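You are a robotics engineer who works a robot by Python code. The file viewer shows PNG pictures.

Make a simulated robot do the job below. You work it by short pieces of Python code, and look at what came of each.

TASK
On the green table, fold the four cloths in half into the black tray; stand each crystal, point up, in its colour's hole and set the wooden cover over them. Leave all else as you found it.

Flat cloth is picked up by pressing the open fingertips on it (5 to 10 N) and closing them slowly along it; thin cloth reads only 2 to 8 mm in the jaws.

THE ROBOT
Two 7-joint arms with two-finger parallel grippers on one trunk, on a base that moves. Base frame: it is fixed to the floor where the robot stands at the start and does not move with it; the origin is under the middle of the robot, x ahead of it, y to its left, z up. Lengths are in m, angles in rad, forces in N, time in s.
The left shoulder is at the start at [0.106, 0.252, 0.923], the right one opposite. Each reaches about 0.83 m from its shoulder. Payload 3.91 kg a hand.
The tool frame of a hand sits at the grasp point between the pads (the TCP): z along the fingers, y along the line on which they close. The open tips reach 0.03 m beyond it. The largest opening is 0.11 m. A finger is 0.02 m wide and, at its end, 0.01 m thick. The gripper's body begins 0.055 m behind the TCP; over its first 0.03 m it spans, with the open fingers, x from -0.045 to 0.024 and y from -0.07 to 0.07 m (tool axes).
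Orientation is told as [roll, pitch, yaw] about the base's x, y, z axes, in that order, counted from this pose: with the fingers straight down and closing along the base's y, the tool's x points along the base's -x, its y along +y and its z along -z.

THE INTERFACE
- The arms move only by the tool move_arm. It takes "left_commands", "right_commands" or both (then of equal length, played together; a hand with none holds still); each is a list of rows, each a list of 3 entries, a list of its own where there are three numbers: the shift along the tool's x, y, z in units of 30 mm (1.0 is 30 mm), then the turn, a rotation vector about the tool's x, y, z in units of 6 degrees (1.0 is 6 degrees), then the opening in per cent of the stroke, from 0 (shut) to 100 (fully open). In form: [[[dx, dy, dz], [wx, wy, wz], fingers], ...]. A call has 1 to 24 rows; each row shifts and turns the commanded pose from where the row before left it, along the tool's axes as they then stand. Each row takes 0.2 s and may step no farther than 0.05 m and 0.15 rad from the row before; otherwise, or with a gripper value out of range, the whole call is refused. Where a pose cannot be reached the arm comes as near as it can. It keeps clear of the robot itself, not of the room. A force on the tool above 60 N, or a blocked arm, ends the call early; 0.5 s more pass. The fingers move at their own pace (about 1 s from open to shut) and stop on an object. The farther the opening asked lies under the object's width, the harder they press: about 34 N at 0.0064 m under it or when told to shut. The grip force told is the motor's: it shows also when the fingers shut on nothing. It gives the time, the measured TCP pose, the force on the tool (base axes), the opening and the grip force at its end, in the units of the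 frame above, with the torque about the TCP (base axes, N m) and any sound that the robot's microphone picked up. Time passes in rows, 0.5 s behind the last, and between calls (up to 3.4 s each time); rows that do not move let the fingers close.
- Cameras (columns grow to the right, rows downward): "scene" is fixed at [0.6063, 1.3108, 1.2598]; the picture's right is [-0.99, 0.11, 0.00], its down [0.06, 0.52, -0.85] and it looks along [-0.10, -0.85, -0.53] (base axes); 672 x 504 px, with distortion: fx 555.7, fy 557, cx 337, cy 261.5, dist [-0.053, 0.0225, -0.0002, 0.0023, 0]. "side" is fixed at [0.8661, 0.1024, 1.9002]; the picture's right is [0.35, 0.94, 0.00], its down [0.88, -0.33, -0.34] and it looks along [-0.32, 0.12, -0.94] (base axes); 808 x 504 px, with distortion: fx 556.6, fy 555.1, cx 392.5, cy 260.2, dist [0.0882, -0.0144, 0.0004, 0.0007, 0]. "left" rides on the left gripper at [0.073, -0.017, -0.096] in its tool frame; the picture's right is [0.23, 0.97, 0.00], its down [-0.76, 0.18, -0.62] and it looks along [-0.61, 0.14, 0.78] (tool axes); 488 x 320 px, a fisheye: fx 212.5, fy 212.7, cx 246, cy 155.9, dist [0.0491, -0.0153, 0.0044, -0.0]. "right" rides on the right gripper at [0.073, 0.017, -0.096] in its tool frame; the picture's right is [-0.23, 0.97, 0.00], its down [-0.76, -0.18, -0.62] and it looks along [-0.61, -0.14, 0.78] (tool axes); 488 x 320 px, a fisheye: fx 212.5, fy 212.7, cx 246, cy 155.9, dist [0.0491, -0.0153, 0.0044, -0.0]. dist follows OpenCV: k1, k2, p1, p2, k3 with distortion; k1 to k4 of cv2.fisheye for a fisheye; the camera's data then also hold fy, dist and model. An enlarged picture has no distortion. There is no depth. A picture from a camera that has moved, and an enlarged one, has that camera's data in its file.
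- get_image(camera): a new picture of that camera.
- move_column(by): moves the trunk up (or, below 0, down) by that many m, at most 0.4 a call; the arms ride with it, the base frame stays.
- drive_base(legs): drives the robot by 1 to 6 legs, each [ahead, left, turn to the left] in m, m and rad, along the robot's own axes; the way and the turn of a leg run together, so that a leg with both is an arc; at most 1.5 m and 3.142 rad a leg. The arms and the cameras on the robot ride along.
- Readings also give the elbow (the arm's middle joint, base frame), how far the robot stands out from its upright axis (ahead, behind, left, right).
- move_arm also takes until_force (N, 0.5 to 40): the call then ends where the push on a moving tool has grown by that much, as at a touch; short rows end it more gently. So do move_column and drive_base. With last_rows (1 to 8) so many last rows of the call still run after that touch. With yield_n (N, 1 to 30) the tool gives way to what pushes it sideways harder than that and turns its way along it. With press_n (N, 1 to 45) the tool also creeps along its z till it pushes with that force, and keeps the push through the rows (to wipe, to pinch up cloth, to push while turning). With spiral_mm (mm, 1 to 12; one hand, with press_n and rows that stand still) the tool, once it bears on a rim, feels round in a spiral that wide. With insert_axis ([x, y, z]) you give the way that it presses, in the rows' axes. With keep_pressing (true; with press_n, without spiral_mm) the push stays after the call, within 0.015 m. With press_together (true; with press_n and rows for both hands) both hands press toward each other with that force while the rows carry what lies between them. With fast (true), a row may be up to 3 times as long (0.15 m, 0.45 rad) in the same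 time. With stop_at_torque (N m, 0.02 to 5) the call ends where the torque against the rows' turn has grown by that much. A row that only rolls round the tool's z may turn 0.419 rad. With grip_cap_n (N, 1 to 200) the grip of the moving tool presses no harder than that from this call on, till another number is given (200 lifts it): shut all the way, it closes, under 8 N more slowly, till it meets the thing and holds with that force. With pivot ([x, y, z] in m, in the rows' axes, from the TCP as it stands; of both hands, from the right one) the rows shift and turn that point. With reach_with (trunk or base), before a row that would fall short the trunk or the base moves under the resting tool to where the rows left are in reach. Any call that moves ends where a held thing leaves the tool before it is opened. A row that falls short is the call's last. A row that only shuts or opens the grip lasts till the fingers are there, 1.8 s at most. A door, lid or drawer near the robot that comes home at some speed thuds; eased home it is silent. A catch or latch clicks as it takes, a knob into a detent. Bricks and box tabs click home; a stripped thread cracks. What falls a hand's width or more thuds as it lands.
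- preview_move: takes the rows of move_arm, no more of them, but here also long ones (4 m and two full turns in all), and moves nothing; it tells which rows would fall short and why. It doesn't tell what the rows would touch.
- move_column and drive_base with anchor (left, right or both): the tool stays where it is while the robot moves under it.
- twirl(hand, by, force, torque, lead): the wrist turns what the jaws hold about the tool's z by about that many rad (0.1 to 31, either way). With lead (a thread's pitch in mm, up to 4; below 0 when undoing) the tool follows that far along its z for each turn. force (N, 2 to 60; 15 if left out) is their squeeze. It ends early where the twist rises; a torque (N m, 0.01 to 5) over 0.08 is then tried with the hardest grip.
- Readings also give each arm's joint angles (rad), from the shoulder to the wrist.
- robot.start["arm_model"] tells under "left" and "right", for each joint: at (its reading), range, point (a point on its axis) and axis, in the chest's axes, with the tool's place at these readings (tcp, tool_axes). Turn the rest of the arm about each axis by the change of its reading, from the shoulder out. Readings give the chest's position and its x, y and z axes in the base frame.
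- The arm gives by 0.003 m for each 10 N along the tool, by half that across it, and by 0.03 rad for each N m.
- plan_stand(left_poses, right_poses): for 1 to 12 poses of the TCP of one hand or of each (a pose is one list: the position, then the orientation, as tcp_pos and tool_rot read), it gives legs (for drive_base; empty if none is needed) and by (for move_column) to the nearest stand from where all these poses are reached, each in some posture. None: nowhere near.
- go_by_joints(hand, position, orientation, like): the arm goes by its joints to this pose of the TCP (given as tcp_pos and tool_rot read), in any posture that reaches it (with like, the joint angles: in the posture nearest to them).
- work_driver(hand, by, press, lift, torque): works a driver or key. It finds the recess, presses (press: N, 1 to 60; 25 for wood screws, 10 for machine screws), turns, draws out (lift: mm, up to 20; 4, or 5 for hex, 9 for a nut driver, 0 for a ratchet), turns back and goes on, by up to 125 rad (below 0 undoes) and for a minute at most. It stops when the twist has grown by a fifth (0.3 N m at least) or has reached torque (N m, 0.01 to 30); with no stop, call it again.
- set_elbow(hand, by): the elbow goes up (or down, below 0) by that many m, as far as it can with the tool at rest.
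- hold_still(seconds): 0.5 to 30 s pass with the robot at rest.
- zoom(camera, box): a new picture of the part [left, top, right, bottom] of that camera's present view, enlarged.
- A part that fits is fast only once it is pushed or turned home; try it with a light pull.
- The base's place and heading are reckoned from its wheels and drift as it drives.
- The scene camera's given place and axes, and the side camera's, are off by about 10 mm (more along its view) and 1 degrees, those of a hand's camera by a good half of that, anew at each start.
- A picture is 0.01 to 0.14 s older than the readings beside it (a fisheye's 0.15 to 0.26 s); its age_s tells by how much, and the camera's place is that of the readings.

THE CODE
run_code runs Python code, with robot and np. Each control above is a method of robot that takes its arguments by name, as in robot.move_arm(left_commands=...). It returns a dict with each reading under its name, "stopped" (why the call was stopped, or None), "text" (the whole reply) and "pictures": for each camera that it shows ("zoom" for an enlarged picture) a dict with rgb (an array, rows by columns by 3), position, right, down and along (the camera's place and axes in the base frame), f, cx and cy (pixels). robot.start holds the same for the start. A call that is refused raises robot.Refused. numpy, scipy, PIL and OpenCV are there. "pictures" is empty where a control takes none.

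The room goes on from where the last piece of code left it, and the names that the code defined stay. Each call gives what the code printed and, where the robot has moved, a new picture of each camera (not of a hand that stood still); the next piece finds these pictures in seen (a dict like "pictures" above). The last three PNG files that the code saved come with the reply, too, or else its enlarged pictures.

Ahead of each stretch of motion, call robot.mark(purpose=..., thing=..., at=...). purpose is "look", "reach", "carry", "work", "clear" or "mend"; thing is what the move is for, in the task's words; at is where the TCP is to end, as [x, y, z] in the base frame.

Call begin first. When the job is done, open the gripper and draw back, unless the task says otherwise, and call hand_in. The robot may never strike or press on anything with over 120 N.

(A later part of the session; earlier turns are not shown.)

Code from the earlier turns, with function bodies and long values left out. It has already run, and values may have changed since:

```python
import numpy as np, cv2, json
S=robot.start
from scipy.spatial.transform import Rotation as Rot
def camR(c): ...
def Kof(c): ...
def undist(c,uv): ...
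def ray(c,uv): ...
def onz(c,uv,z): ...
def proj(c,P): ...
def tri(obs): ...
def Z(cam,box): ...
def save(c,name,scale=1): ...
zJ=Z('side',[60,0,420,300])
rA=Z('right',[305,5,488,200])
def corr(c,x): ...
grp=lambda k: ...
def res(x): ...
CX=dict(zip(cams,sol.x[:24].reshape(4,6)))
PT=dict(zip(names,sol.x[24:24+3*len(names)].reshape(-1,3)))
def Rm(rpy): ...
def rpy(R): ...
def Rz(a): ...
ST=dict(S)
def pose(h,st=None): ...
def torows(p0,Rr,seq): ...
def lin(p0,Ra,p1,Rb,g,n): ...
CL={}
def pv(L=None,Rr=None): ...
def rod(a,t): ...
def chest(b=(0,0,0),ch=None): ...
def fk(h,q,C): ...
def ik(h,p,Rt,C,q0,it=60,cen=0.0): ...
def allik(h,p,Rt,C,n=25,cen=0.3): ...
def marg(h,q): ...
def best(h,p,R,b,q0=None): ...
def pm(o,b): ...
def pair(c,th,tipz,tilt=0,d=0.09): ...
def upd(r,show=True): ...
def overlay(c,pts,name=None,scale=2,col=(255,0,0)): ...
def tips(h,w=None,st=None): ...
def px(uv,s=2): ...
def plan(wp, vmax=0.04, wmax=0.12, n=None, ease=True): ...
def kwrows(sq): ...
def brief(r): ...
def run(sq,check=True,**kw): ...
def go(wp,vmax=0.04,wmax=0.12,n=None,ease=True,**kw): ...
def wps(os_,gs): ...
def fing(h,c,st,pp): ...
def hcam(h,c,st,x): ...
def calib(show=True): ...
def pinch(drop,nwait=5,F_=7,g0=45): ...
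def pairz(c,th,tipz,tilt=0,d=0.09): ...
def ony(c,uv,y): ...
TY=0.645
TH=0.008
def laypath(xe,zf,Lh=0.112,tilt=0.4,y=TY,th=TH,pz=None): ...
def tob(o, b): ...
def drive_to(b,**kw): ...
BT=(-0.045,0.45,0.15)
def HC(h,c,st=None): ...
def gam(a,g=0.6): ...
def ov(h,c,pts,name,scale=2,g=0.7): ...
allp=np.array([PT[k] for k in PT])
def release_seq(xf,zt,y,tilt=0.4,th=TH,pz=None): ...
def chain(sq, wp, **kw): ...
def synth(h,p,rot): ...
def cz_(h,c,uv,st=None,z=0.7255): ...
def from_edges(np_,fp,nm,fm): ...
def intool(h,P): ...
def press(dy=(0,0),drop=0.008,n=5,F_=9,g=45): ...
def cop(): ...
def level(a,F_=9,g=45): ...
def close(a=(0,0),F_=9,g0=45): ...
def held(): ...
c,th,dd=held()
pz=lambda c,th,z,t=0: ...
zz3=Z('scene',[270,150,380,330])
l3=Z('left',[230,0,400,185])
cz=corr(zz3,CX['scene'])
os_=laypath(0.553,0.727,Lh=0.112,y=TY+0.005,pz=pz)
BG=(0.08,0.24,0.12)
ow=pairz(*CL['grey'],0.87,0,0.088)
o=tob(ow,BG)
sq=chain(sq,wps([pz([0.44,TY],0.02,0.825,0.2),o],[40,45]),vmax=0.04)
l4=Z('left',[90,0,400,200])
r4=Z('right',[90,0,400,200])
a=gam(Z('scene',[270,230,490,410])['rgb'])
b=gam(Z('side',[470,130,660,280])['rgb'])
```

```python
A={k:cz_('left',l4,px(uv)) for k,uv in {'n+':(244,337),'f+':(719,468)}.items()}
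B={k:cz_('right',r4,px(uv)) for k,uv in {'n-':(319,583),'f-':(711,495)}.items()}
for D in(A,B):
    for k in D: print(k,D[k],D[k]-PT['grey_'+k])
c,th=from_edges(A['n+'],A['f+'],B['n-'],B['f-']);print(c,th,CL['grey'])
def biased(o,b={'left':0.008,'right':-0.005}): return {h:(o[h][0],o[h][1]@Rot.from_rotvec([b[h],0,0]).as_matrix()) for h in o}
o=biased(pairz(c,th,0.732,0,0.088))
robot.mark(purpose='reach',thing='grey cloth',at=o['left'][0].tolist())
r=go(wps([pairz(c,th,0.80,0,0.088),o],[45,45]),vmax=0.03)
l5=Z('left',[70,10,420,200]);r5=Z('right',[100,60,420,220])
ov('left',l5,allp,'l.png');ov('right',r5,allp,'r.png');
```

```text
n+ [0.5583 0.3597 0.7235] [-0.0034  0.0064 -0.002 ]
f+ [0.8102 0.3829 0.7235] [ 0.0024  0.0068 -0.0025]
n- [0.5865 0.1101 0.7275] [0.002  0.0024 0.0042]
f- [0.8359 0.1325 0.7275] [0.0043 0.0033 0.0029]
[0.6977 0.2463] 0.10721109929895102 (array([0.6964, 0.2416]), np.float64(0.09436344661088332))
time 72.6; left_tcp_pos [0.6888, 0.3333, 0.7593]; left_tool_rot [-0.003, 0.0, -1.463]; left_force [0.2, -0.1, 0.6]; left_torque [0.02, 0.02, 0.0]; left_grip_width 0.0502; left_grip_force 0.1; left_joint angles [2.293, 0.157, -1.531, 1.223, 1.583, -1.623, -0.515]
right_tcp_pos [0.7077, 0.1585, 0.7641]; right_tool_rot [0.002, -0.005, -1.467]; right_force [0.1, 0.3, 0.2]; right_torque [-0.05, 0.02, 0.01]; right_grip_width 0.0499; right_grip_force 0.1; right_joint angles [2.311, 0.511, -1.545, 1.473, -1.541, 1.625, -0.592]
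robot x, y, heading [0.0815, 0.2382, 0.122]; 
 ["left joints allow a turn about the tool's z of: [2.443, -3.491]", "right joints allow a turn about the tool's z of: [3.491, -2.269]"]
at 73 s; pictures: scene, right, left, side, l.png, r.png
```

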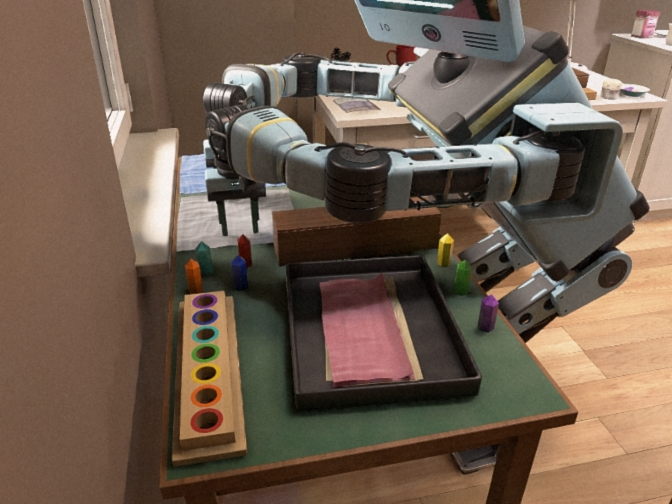

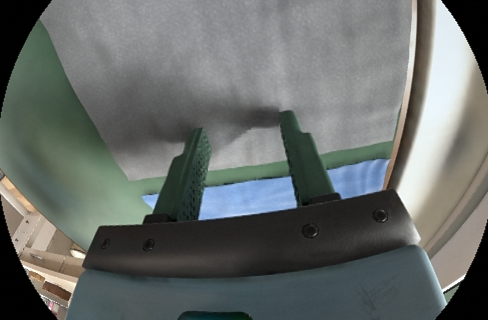

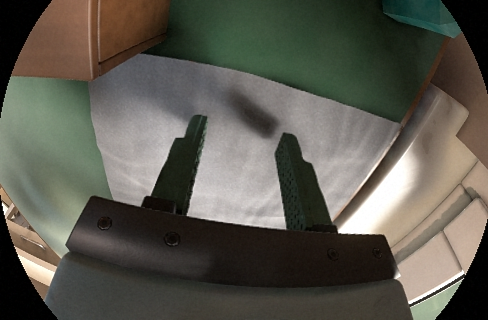

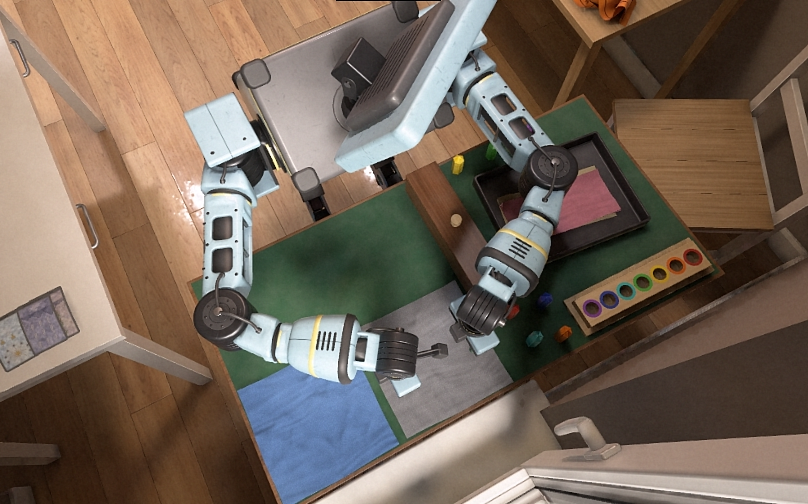

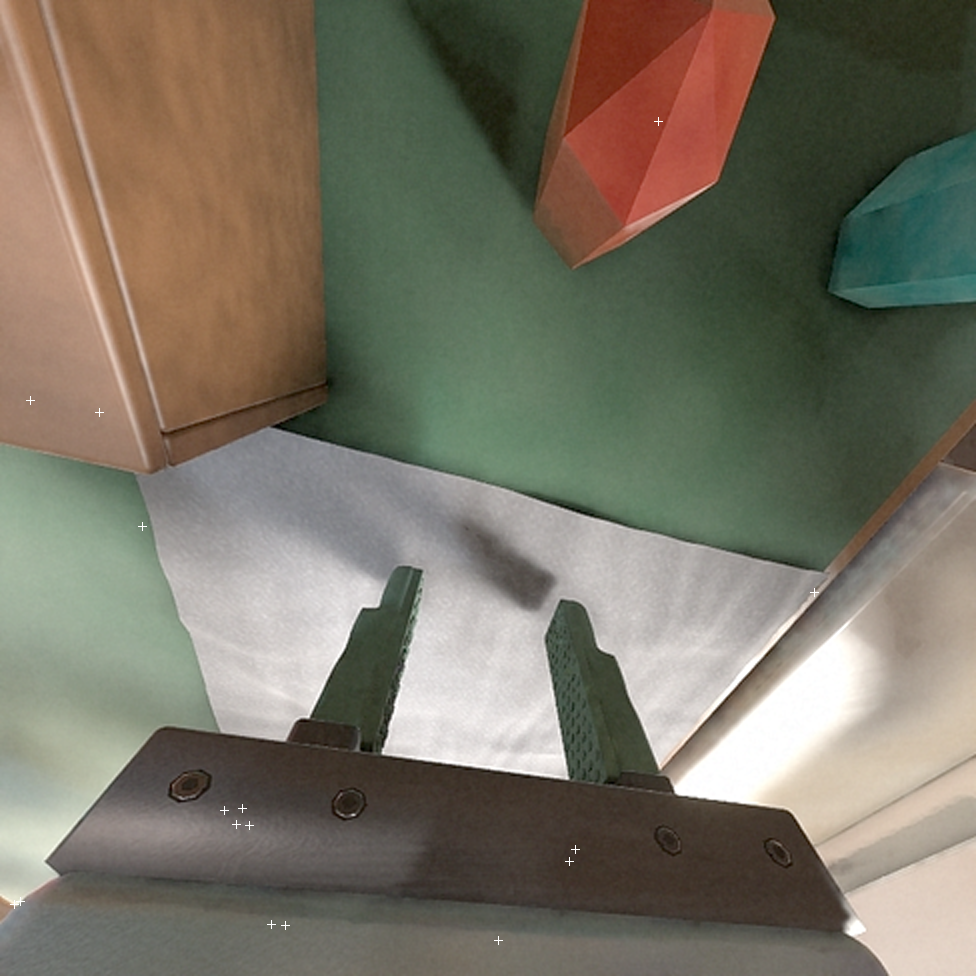

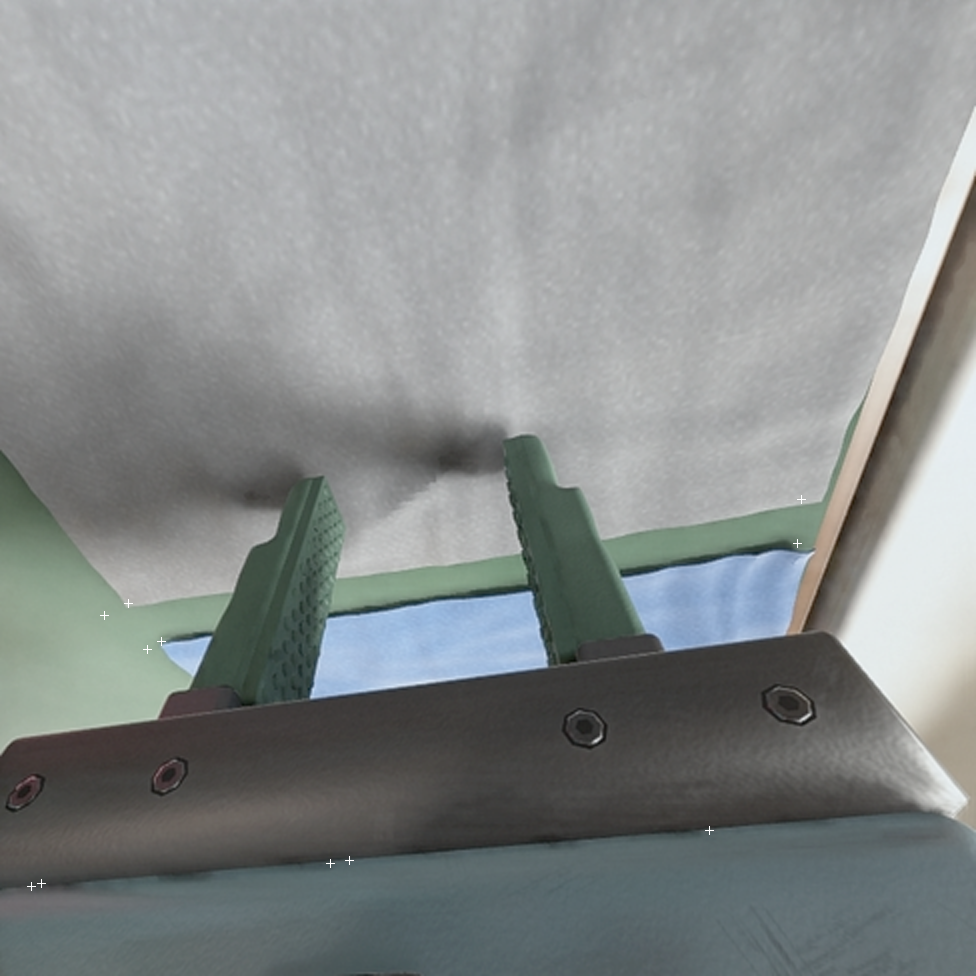

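```python
def centre(dd_):
    out=[]
    for h,c_,pp in dd_:
        q=[intool(h,cz_(h,c_,px(uv))) for uv in pp];print(h,np.round(q,4).tolist());out.append(float(np.mean([x[1] for x in q])))
    print(out);return out
dy=centre((('left',l5,[(140,485),(826,573),(162,565),(770,645)]),('right',r5,[(131,605),(822,502),(55,520),(868,395)])))
T0={h:(np.array(ST[h+'_force']),np.array(ST[h+'_torque'])) for h in('left','right')}
robot.mark(purpose='work',thing='grey cloth',at=[0.689,0.333,0.749])
r=press(np.clip(dy,-0.004,0.004),0.008,4,8)
```

```text
left [[0.0125, -0.1212, 0.0362], [0.0373, 0.1236, 0.0354], [-0.0183, -0.1233, 0.0362], [0.0012, 0.1273, 0.0354]]
right [[-0.0355, -0.1228, 0.0365], [-0.0422, 0.1248, 0.0371], [0.0065, -0.1238, 0.0363], [-0.0058, 0.1275, 0.0369]]
[0.0015932727109964073, 0.0014196460886220785]
time 74.0; left_tcp_pos [0.6908, 0.3331, 0.7501]; left_tool_rot [-0.002, 0.002, -1.461]; left_force [2.8, 0.2, 8.0]; left_torque [0.03, 0.12, 0.0]; left_grip_width 0.049; left_grip_force 0.1; left_joint angles [2.276, 0.152, -1.534, 1.213, 1.567, -1.613, -0.522]
right_tcp_pos [0.7089, 0.1585, 0.754]; right_tool_rot [0.007, -0.002, -1.47]; right_force [0.5, -0.7, 7.9]; right_torque [-0.01, -0.01, -0.02]; right_grip_width 0.0474; right_grip_force 1.9; right_joint angles [2.292, 0.513, -1.548, 1.471, -1.559, 1.606, -0.593]
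robot x, y, heading [0.0816, 0.2382, 0.122]; 
 ["left joints allow a turn about the tool's z of: [2.443, -3.491]", "right joints allow a turn about the tool's z of: [3.491, -2.269]"]
left f [ 0.0281  2.6024 -7.4052] t [0.166  0.0202 0.0002] centre of pressure y -0.022411964090376386 x 0.002723394062423545
right f [-1.0506  0.3512 -7.6956] t [-0.0247  0.0639  0.0303] centre of pressure y 0.0032071295872794685 x 0.008301022408350537
at 74 s; pictures: scene, right, left, side
```

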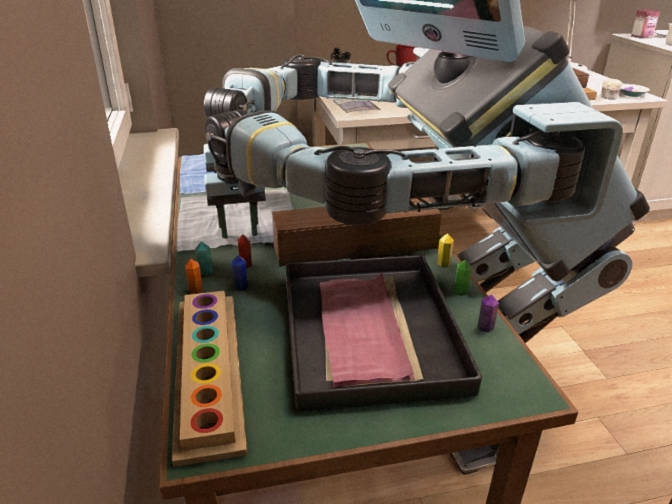

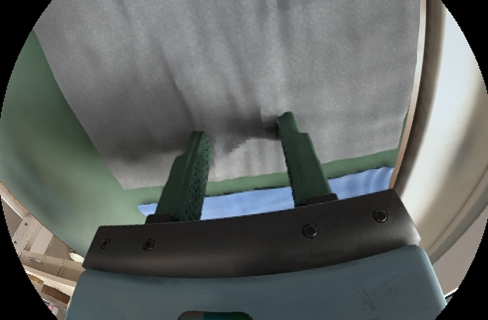

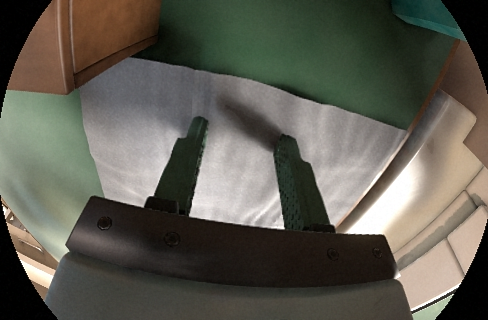

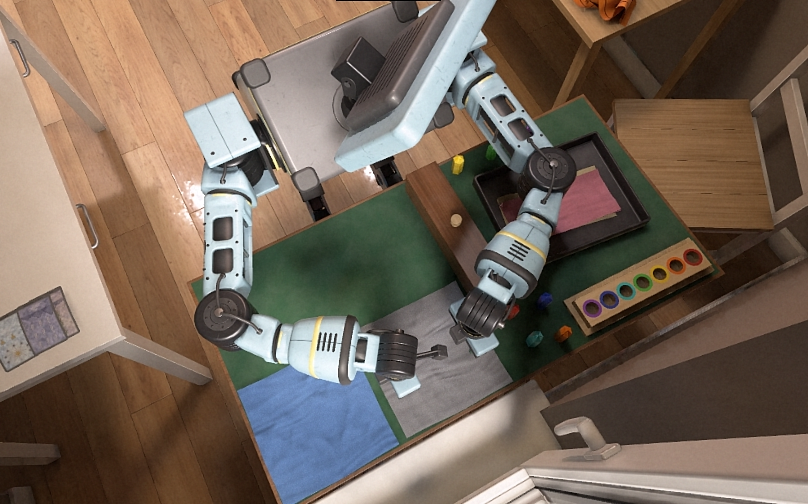

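```python
def close2(a):
    r=close(a,F_=8)
    if r['stopped'] and max(r['left_grip_width'],r['right_grip_width'])>0.006:
        g=int(min(r['left_grip_width'],r['right_grip_width'])/0.0011)
        rows=[[[0,0,0],[0,0,0],g]]*3+[[[0,0,0],[0,0,0],x] for x in list(range(g-6,5,-6))+[0,0]]
        r=upd(robot.move_arm(left_commands=rows,right_commands=rows,press_n=7),False);brief(r)
    l6=Z('left',[70,10,420,200]);r6=Z('right',[100,60,420,220])
    save(np.hstack([gam(l6['rgb'],0.7),gam(r6['rgb'],0.7)]),'a.png',1.6);return r
r=close2((0.009,0))
```

```text
time 82.8; left_tcp_pos [0.6908, 0.333, 0.7501]; left_tool_rot [-0.012, 0.0, -1.461]; left_force [2.4, 0.6, 6.3]; left_torque [-0.01, -0.12, 0.03]; left_grip_width 0.0022; left_grip_force 20.2; left_joint angles [2.271, 0.148, -1.524, 1.201, 1.569, -1.623, -0.527]
right_tcp_pos [0.7083, 0.1589, 0.754]; right_tool_rot [0.005, 0.002, -1.462]; right_force [0.4, 0.8, 9.7]; right_torque [0.01, 0.04, -0.01]; right_grip_width 0.0022; right_grip_force 18.7; right_joint angles [2.288, 0.515, -1.543, 1.473, -1.559, 1.606, -0.599]
robot x, y, heading [0.0815, 0.2382, 0.122]; 
 ["left joints allow a turn about the tool's z of: [2.443, -3.491]", "right joints allow a turn about the tool's z of: [3.491, -2.269]"]
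at 83 s; pictures: scene, right, left, side, a.png
```

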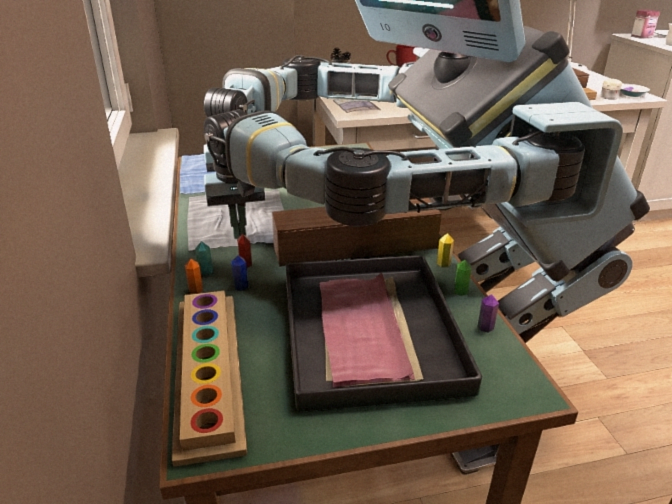

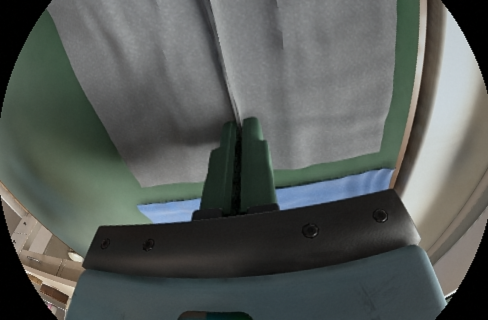

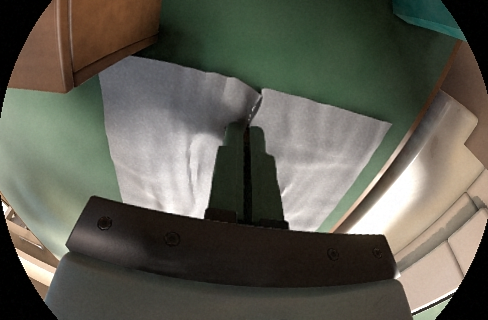

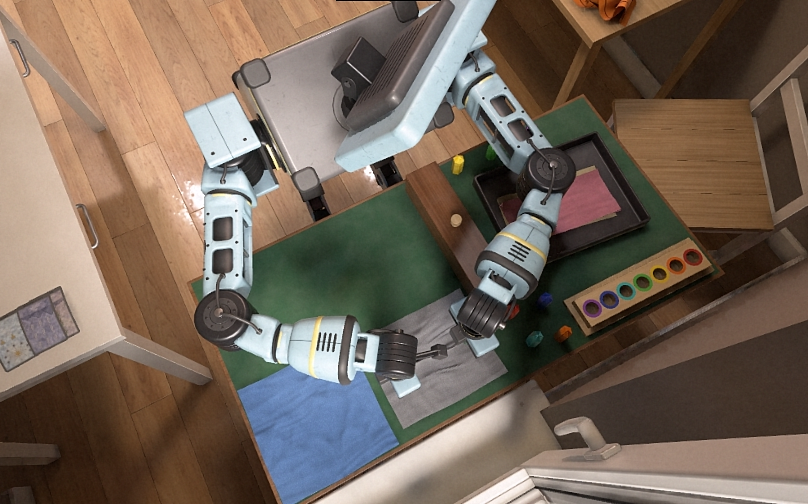

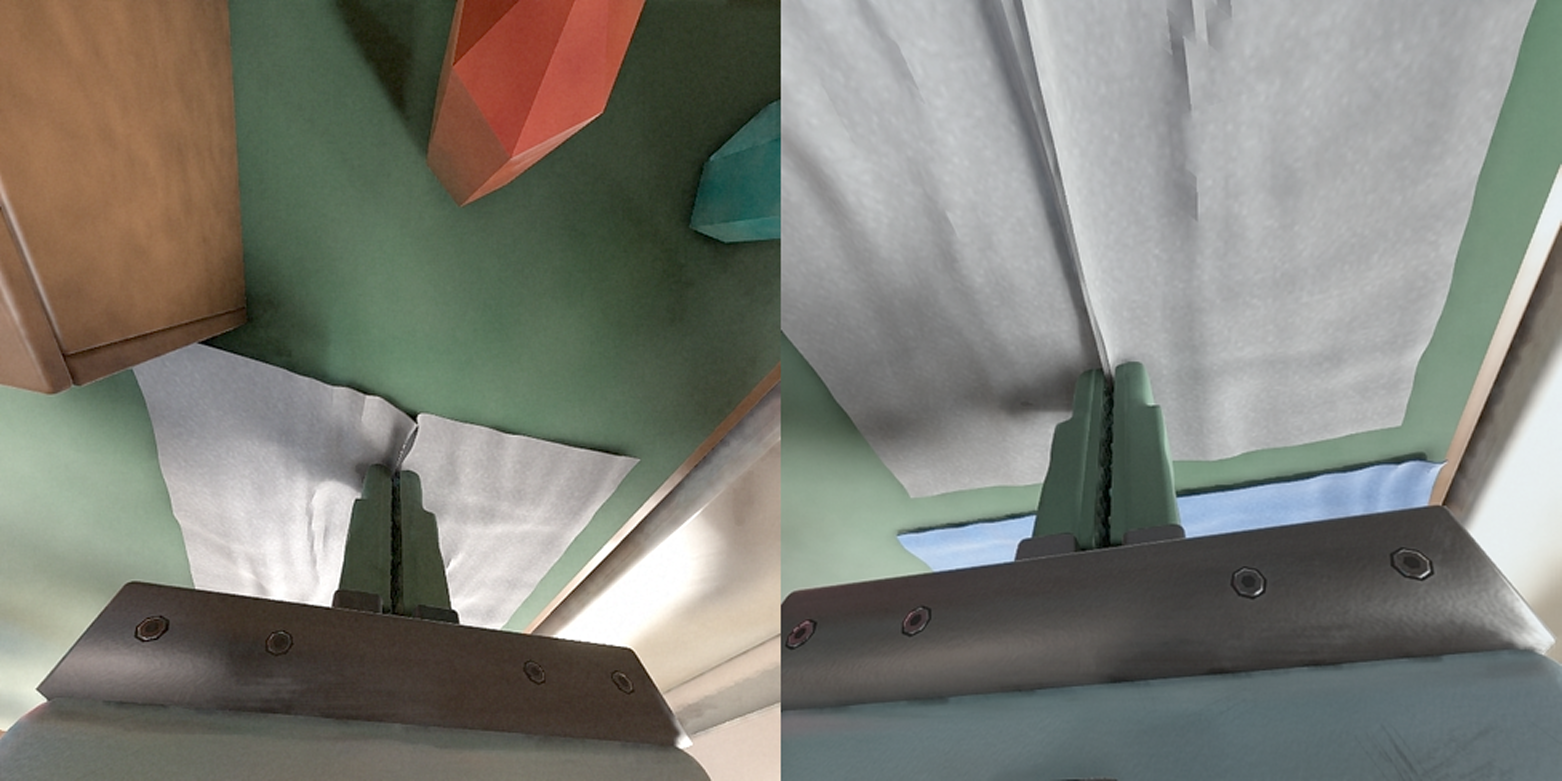

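```python
c,th,dd=held();print(c,th,dd)
ow=pz([0.56,TY],TH,0.955,0.2);o=tob(ow,BT)
robot.mark(purpose='carry',thing='grey cloth',at=ow['left'][0].tolist())
r=go(wps([pz(c,th,0.76),pz(c,th,0.85,0.08),pz(c+[-0.004,0.02],th*0.8,0.935,0.18),o],[0]*4),vmax=0.025)
r=drive_to(BT)
zz3=Z('scene',[270,150,380,330]);save(gam(zz3['rgb']),'c.png')
l3=Z('left',[230,0,400,185]);ov('left',l3,allp,'l.png');
```

```text
[0.6996 0.246 ] 0.1001804522758757 0.0874886564075595
time 86.7; left_tcp_pos [0.6889, 0.5042, 0.9778]; left_tool_rot [0.196, -0.005, -1.594]; left_force [-0.6, -2.2, 0.5]; left_torque [-0.07, -0.03, 0.01]; left_grip_width 0.0022; left_grip_force 19.9; left_joint angles [2.601, 0.497, -1.351, 1.276, 1.632, -1.857, -0.904]
right_tcp_pos [0.6851, 0.3294, 0.9812]; right_tool_rot [0.202, -0.003, -1.593]; right_force [0.1, 2.3, 0.2]; right_torque [0.05, 0.02, 0.01]; right_grip_width 0.0022; right_grip_force 18.2; right_joint angles [2.679, -0.019, -1.424, 0.979, -1.489, 1.833, -0.41]
robot x, y, heading [0.0815, 0.2382, 0.122]; 
 ["left joints allow a turn about the tool's z of: [2.094, -3.84]", "right joints allow a turn about the tool's z of: [3.491, -2.443]"]
time 89.8; left_tcp_pos [0.5551, 0.7294, 0.978]; left_tool_rot [0.196, -0.005, -1.569]; left_force [-0.6, -2.1, 0.8]; left_torque [-0.06, -0.03, 0.01]; left_grip_width 0.0022; left_grip_force 20.5; left_joint angles [2.601, 0.497, -1.351, 1.276, 1.632, -1.855, -0.904]
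right_tcp_pos [0.5548, 0.5544, 0.9815]; right_tool_rot [0.202, -0.003, -1.569]; right_force [0.2, 2.4, 0.3]; right_torque [0.02, 0.06, 0.01]; right_grip_width 0.0022; right_grip_force 17.9; right_joint angles [2.679, -0.017, -1.424, 0.983, -1.489, 1.831, -0.41]
robot x, y, heading [-0.0417, 0.4521, 0.142]; 
 []
at 90 s; pictures: scene, right, left, side, c.png, l.png
```

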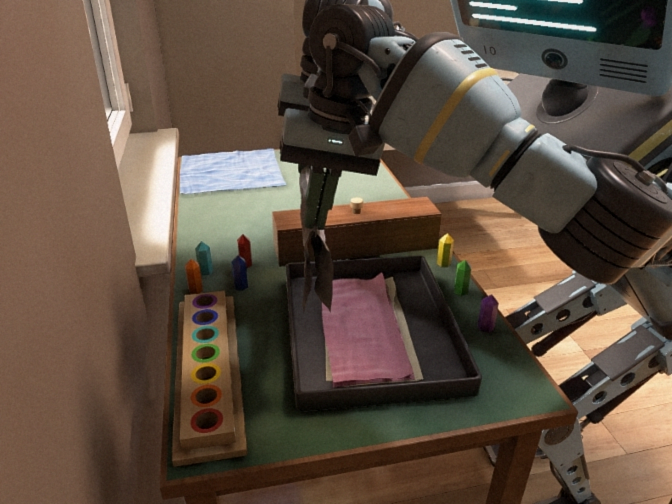

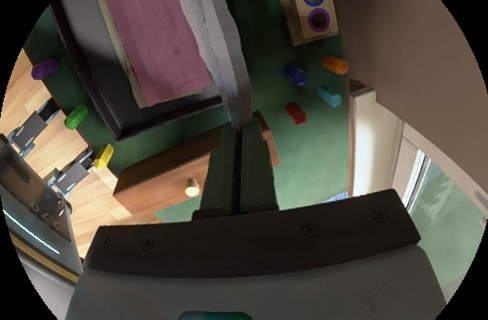

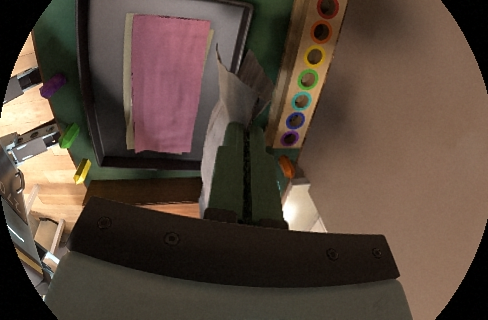

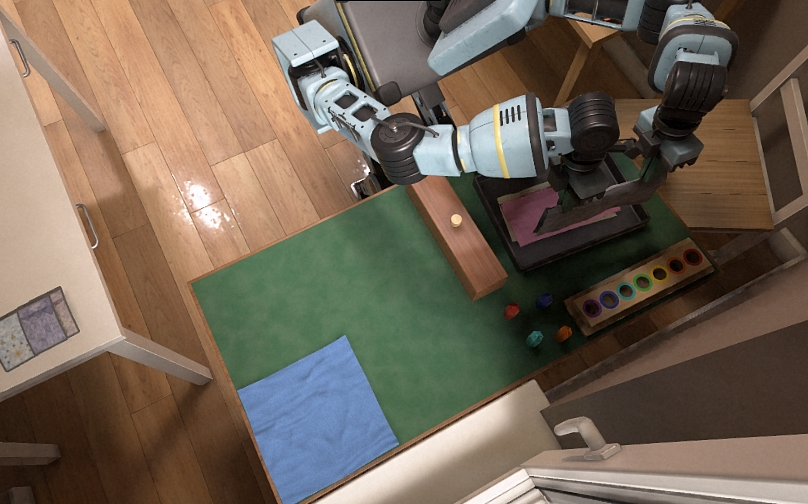

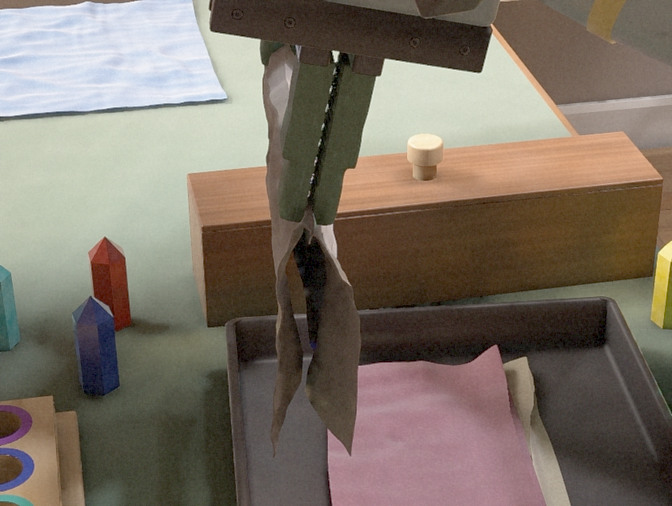

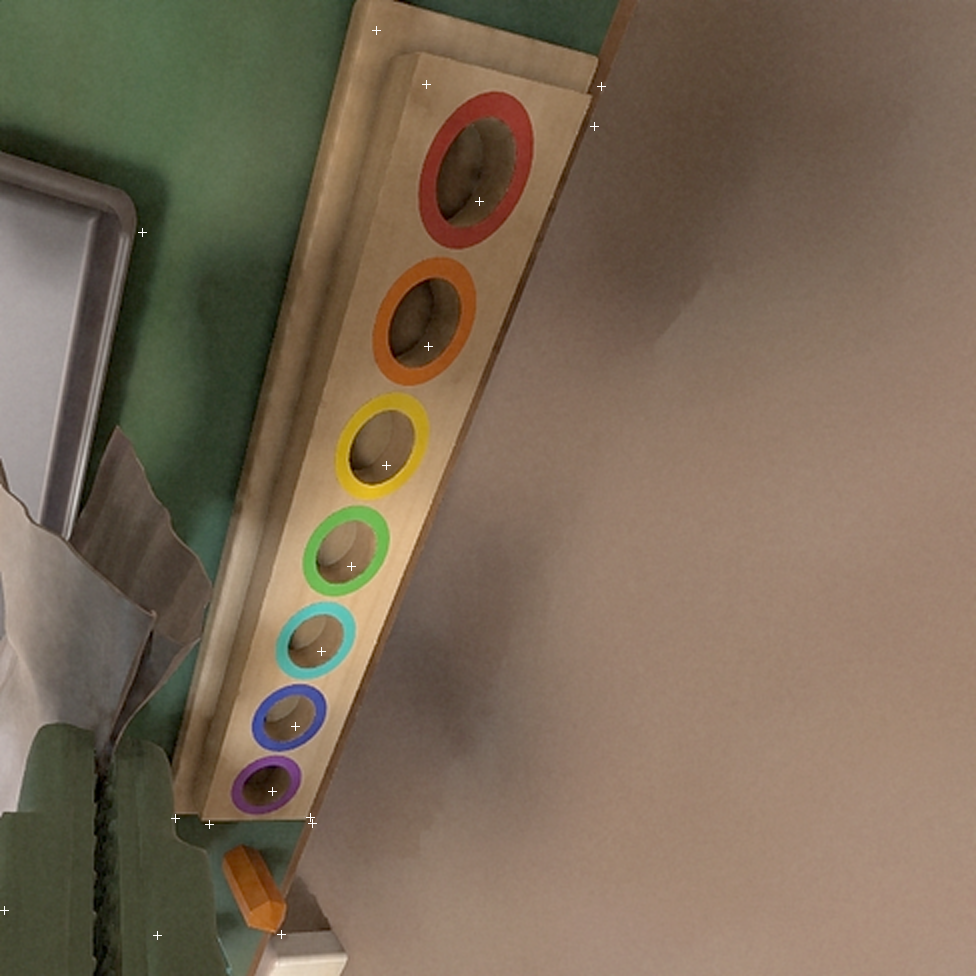

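```python
dd-=0.0005
def laypath2(xe,z0,zf,Lh,y,extra=0.012):
    pts=[(xe+0.025+extra,z0+Lh+0.03,0.2),(xe+0.012+extra,z0+Lh+0.002,0.2),(xe-0.018,z0+Lh-0.011,0.24),(xe-0.068,zf+0.068,0.32),(xe-Lh+0.012,zf+0.028,0.38),(xe-Lh,zf+0.010,0.4)]
    return [pz([x,y],TH,z,t) for x,z,t in pts]
cz=corr(zz3,CX['scene'])
for uv in((274,456),(351,456)): print(ony(cz,uv,0.758))
os_=laypath2(0.551,0.727,0.731,0.11,TY+0.006)
robot.mark(purpose='carry',thing='grey cloth',at=os_[-1]['left'][0].tolist())
r=go(wps(os_,[0]*6),vmax=0.016)
def traypics():
    a=gam(Z('scene',[270,230,490,410])['rgb']);b=gam(Z('side',[470,130,660,280])['rgb']);save(np.hstack([a,b[:506]]),'a.png')
traypics()
```

```text
[0.5837 0.758  0.8486]
[0.5494 0.758  0.846 ]
time 95.2; left_tcp_pos [0.4284, 0.7373, 0.7669]; left_tool_rot [0.398, 0.0, -1.564]; left_force [-0.4, -1.6, 0.6]; left_torque [-0.02, -0.01, 0.01]; left_grip_width 0.0022; left_grip_force 20.6; left_joint angles [2.232, 0.974, -1.463, 2.248, 1.243, -1.477, -0.431]
right_tcp_pos [0.4307, 0.5639, 0.7704]; right_tool_rot [0.398, 0.0, -1.56]; right_force [0.3, 1.9, 0.5]; right_torque [0.01, 0.07, 0.01]; right_grip_width 0.0022; right_grip_force 18.2; right_joint angles [2.421, 0.091, -1.642, 1.847, -1.819, 1.599, 0.319]
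robot x, y, heading [-0.0418, 0.4523, 0.14]; 
 ["left joints allow a turn about the tool's z of: [2.618, -3.491]", "right joints allow a turn about the tool's z of: [2.793, -3.316]"]
at 95 s; pictures: scene, right, left, side, a.png
```

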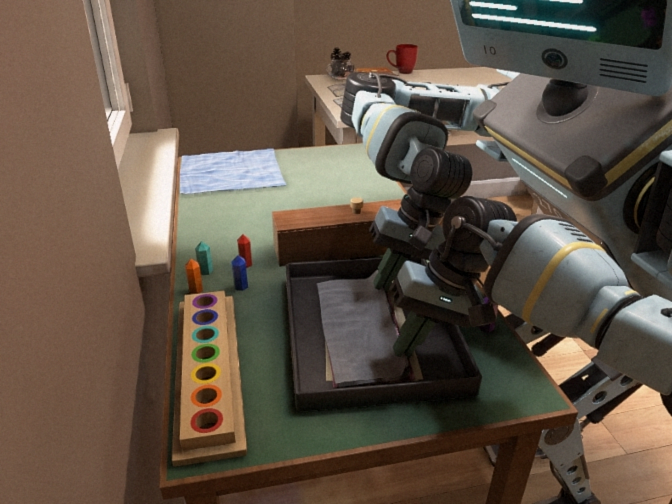

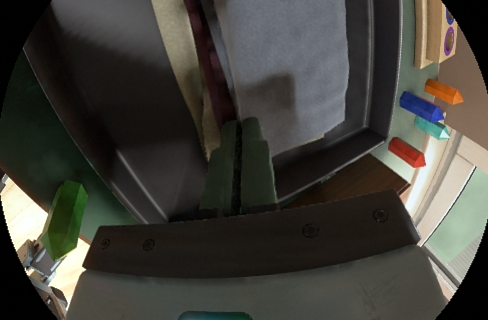

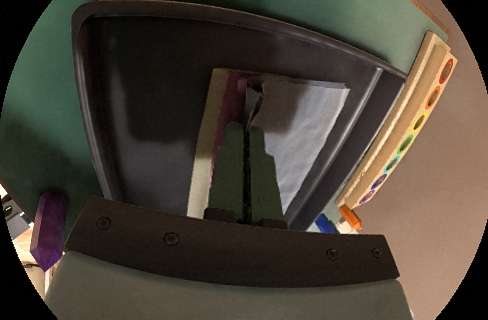

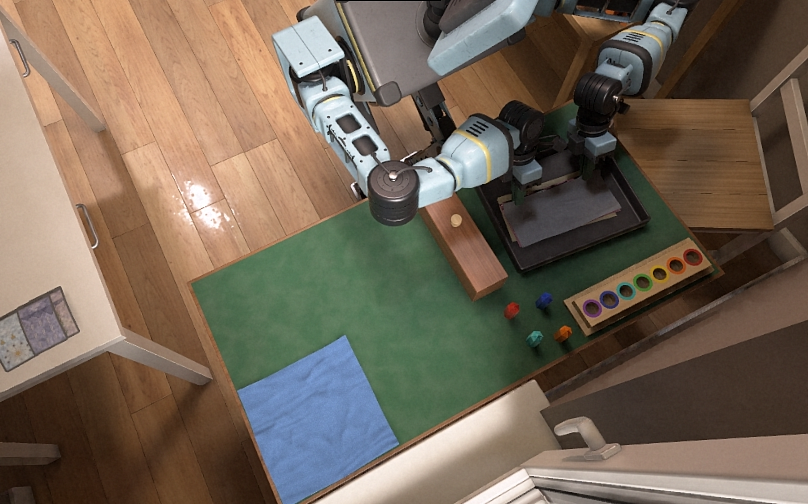

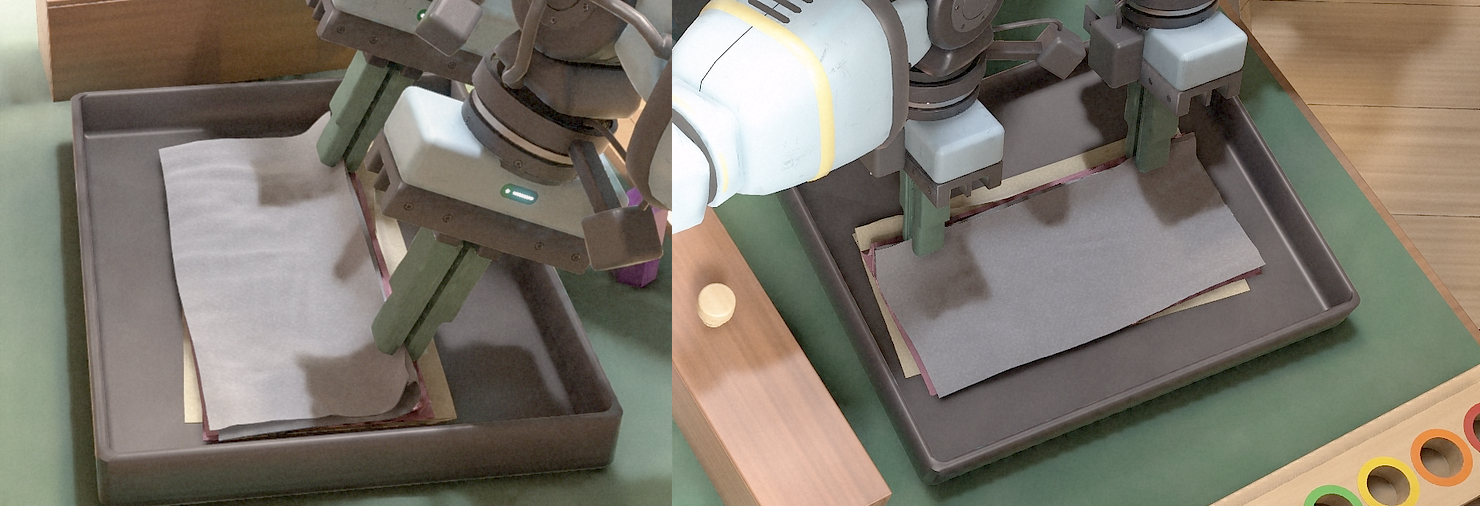

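```python
cj=corr(zJ,CX['side']);cr=HC('right',rA,S)
kn,e=tri([(cj,(392,425)),(cr,(142,160))]);print('right knee',kn,e,'leg foot',onz(cr,(105,275),0))
BB=(0.10,0.035,0.08)
print([round(pm(o,BB),2) for o in (pairz(*CL['blue'],0.722),pairz(*CL['blue'],0.87),pairz(*CL['blue'],0.92,0.17))])
print('knee at stand',Rz(BB[2])@kn+[BB[0],BB[1],0])
```

```text
right knee [ 0.1744 -0.1238  0.4149] [0.0018817852541835824, 0.001881785254183477] leg foot [ 0.3801 -0.1635  0.    ]
[0.4, 0.22, 0.22]
knee at stand [ 0.2838 -0.0744  0.4149]
at 95 s; pictures: none, as the robot has not moved
```

```python
sq=release_seq(0.441,0.741,TY+0.006,pz=pz)
ow=pairz(*CL['blue'],0.87,0,0.088);o=tob(ow,BB)
sq=chain(sq,wps([pz([0.44,TY],0.02,0.83,0.2),o],[40,45]),vmax=0.04)
robot.mark(purpose='clear',thing='grey cloth',at=o['left'][0].tolist())
r=run(sq)
robot.mark(purpose='reach',thing='blue cloth',at=ow['left'][0].tolist())
r=drive_to(BB)
l4=Z('left',[90,0,400,200]);r4=Z('right',[90,0,400,200]);traypics()
ov('left',l4,allp,'l.png');ov('right',r4,allp,'r.png');
```

```text
Traceback (most recent call last):
  File "code46", line 6, in <module>
    r=run(sq)
  File "code19", line 37, in run
    r=upd(robot.move_arm(**k,**kw),False);brief(r)
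          ~~~~~~~~~~~~~~^^^^^^^^^^
Refused: row 13 steps farther than a row can; nothing moved
at 95 s; pictures: scene, side
```

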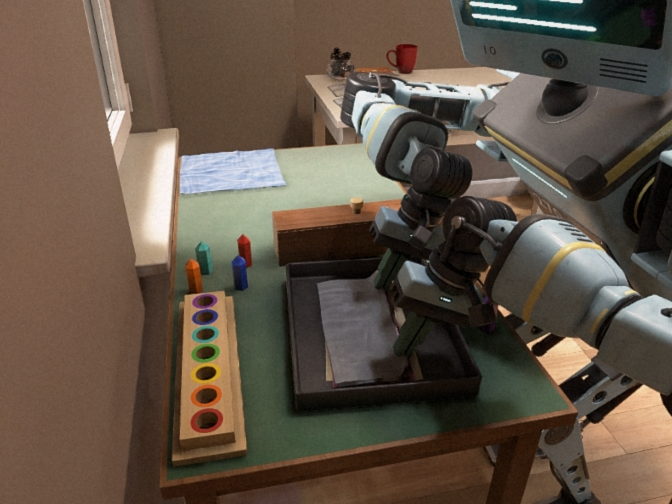

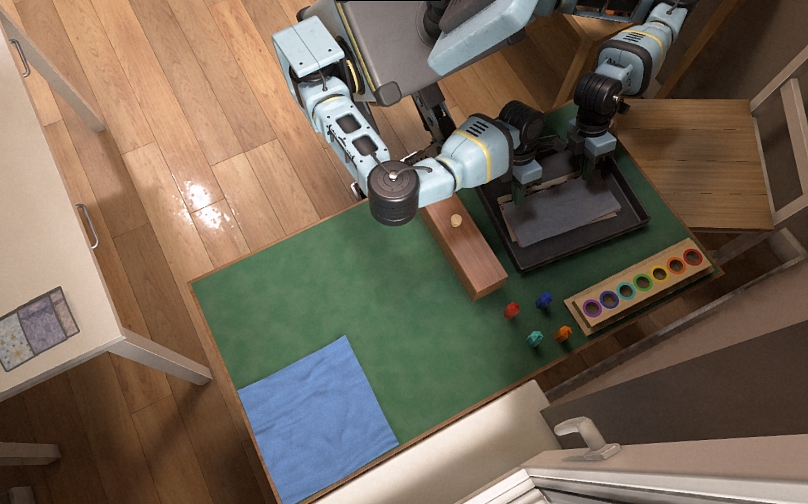

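```python
_plan=plan
def steps_ok(sq):
    for h,s in sq.items():
        for r_ in torows(*pose(h),s):
            if np.linalg.norm(r_[0])*0.03>0.048 or np.linalg.norm(r_[1])*np.radians(6)>0.146: return False
    return True
def plan(wp,vmax=0.04,wmax=0.12,n=None,ease=True):
    sq=_plan(wp,vmax,wmax,n,ease)
    while not steps_ok(sq): sq=_plan(wp,vmax,wmax,len(next(iter(sq.values())))+1,ease)
    return sq
sq=release_seq(0.441,0.741,TY+0.006,pz=pz)
sq=chain(sq,wps([pz([0.44,TY],0.02,0.83,0.2),pz([0.5,TY-0.08],0.08,0.868,0.08),o],[40,45,45]),vmax=0.04)
robot.mark(purpose='clear',thing='grey cloth',at=o['left'][0].tolist())
r=run(sq)
robot.mark(purpose='reach',thing='blue cloth',at=ow['left'][0].tolist())
r=drive_to(BB)
l4=Z('left',[90,0,400,200]);r4=Z('right',[90,0,400,200]);traypics()
ov('left',l4,allp,'l.png');ov('right',r4,allp,'r.png');
```

```text
time 98.7; left_tcp_pos [0.5718, 0.5166, 0.898]; left_tool_rot [0.005, 0.002, -1.4]; left_force [-0.3, -0.1, 1.0]; left_torque [0.01, -0.04, 0.02]; left_grip_width 0.0484; left_grip_force 0.0; left_joint angles [2.513, -0.056, -1.428, 0.878, 1.676, -1.824, -0.579]
right_tcp_pos [0.601, 0.3421, 0.9018]; right_tool_rot [0.005, -0.002, -1.404]; right_force [0.1, 0.2, 0.2]; right_torque [-0.03, 0.02, 0.0]; right_grip_width 0.0508; right_grip_force 0.1; right_joint angles [2.527, 0.524, -1.475, 1.3, -1.414, 1.843, -0.785]
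robot x, y, heading [-0.0418, 0.4523, 0.142]; 
 ["left joints allow a turn about the tool's z of: [2.269, -3.665]", "right joints allow a turn about the tool's z of: [3.84, -2.094]"]
time 103.1; left_tcp_pos [0.7143, 0.0559, 0.8982]; left_tool_rot [0.005, 0.0, -1.463]; left_force [-0.3, 0.2, 0.6]; left_torque [-0.03, -0.04, 0.01]; left_grip_width 0.0484; left_grip_force 0.2; left_joint angles [2.513, -0.054, -1.428, 0.881, 1.676, -1.822, -0.578]
right_tcp_pos [0.7319, -0.1198, 0.9023]; right_tool_rot [0.005, 0.0, -1.466]; right_force [0.2, 0.3, 0.5]; right_torque [-0.04, 0.04, 0.01]; right_grip_width 0.0508; right_grip_force 0.0; right_joint angles [2.527, 0.524, -1.475, 1.302, -1.412, 1.843, -0.784]
robot x, y, heading [0.0954, 0.0282, 0.08]; 
 []
at 103 s; pictures: scene, right, left, side, a.png, l.png, r.png
```

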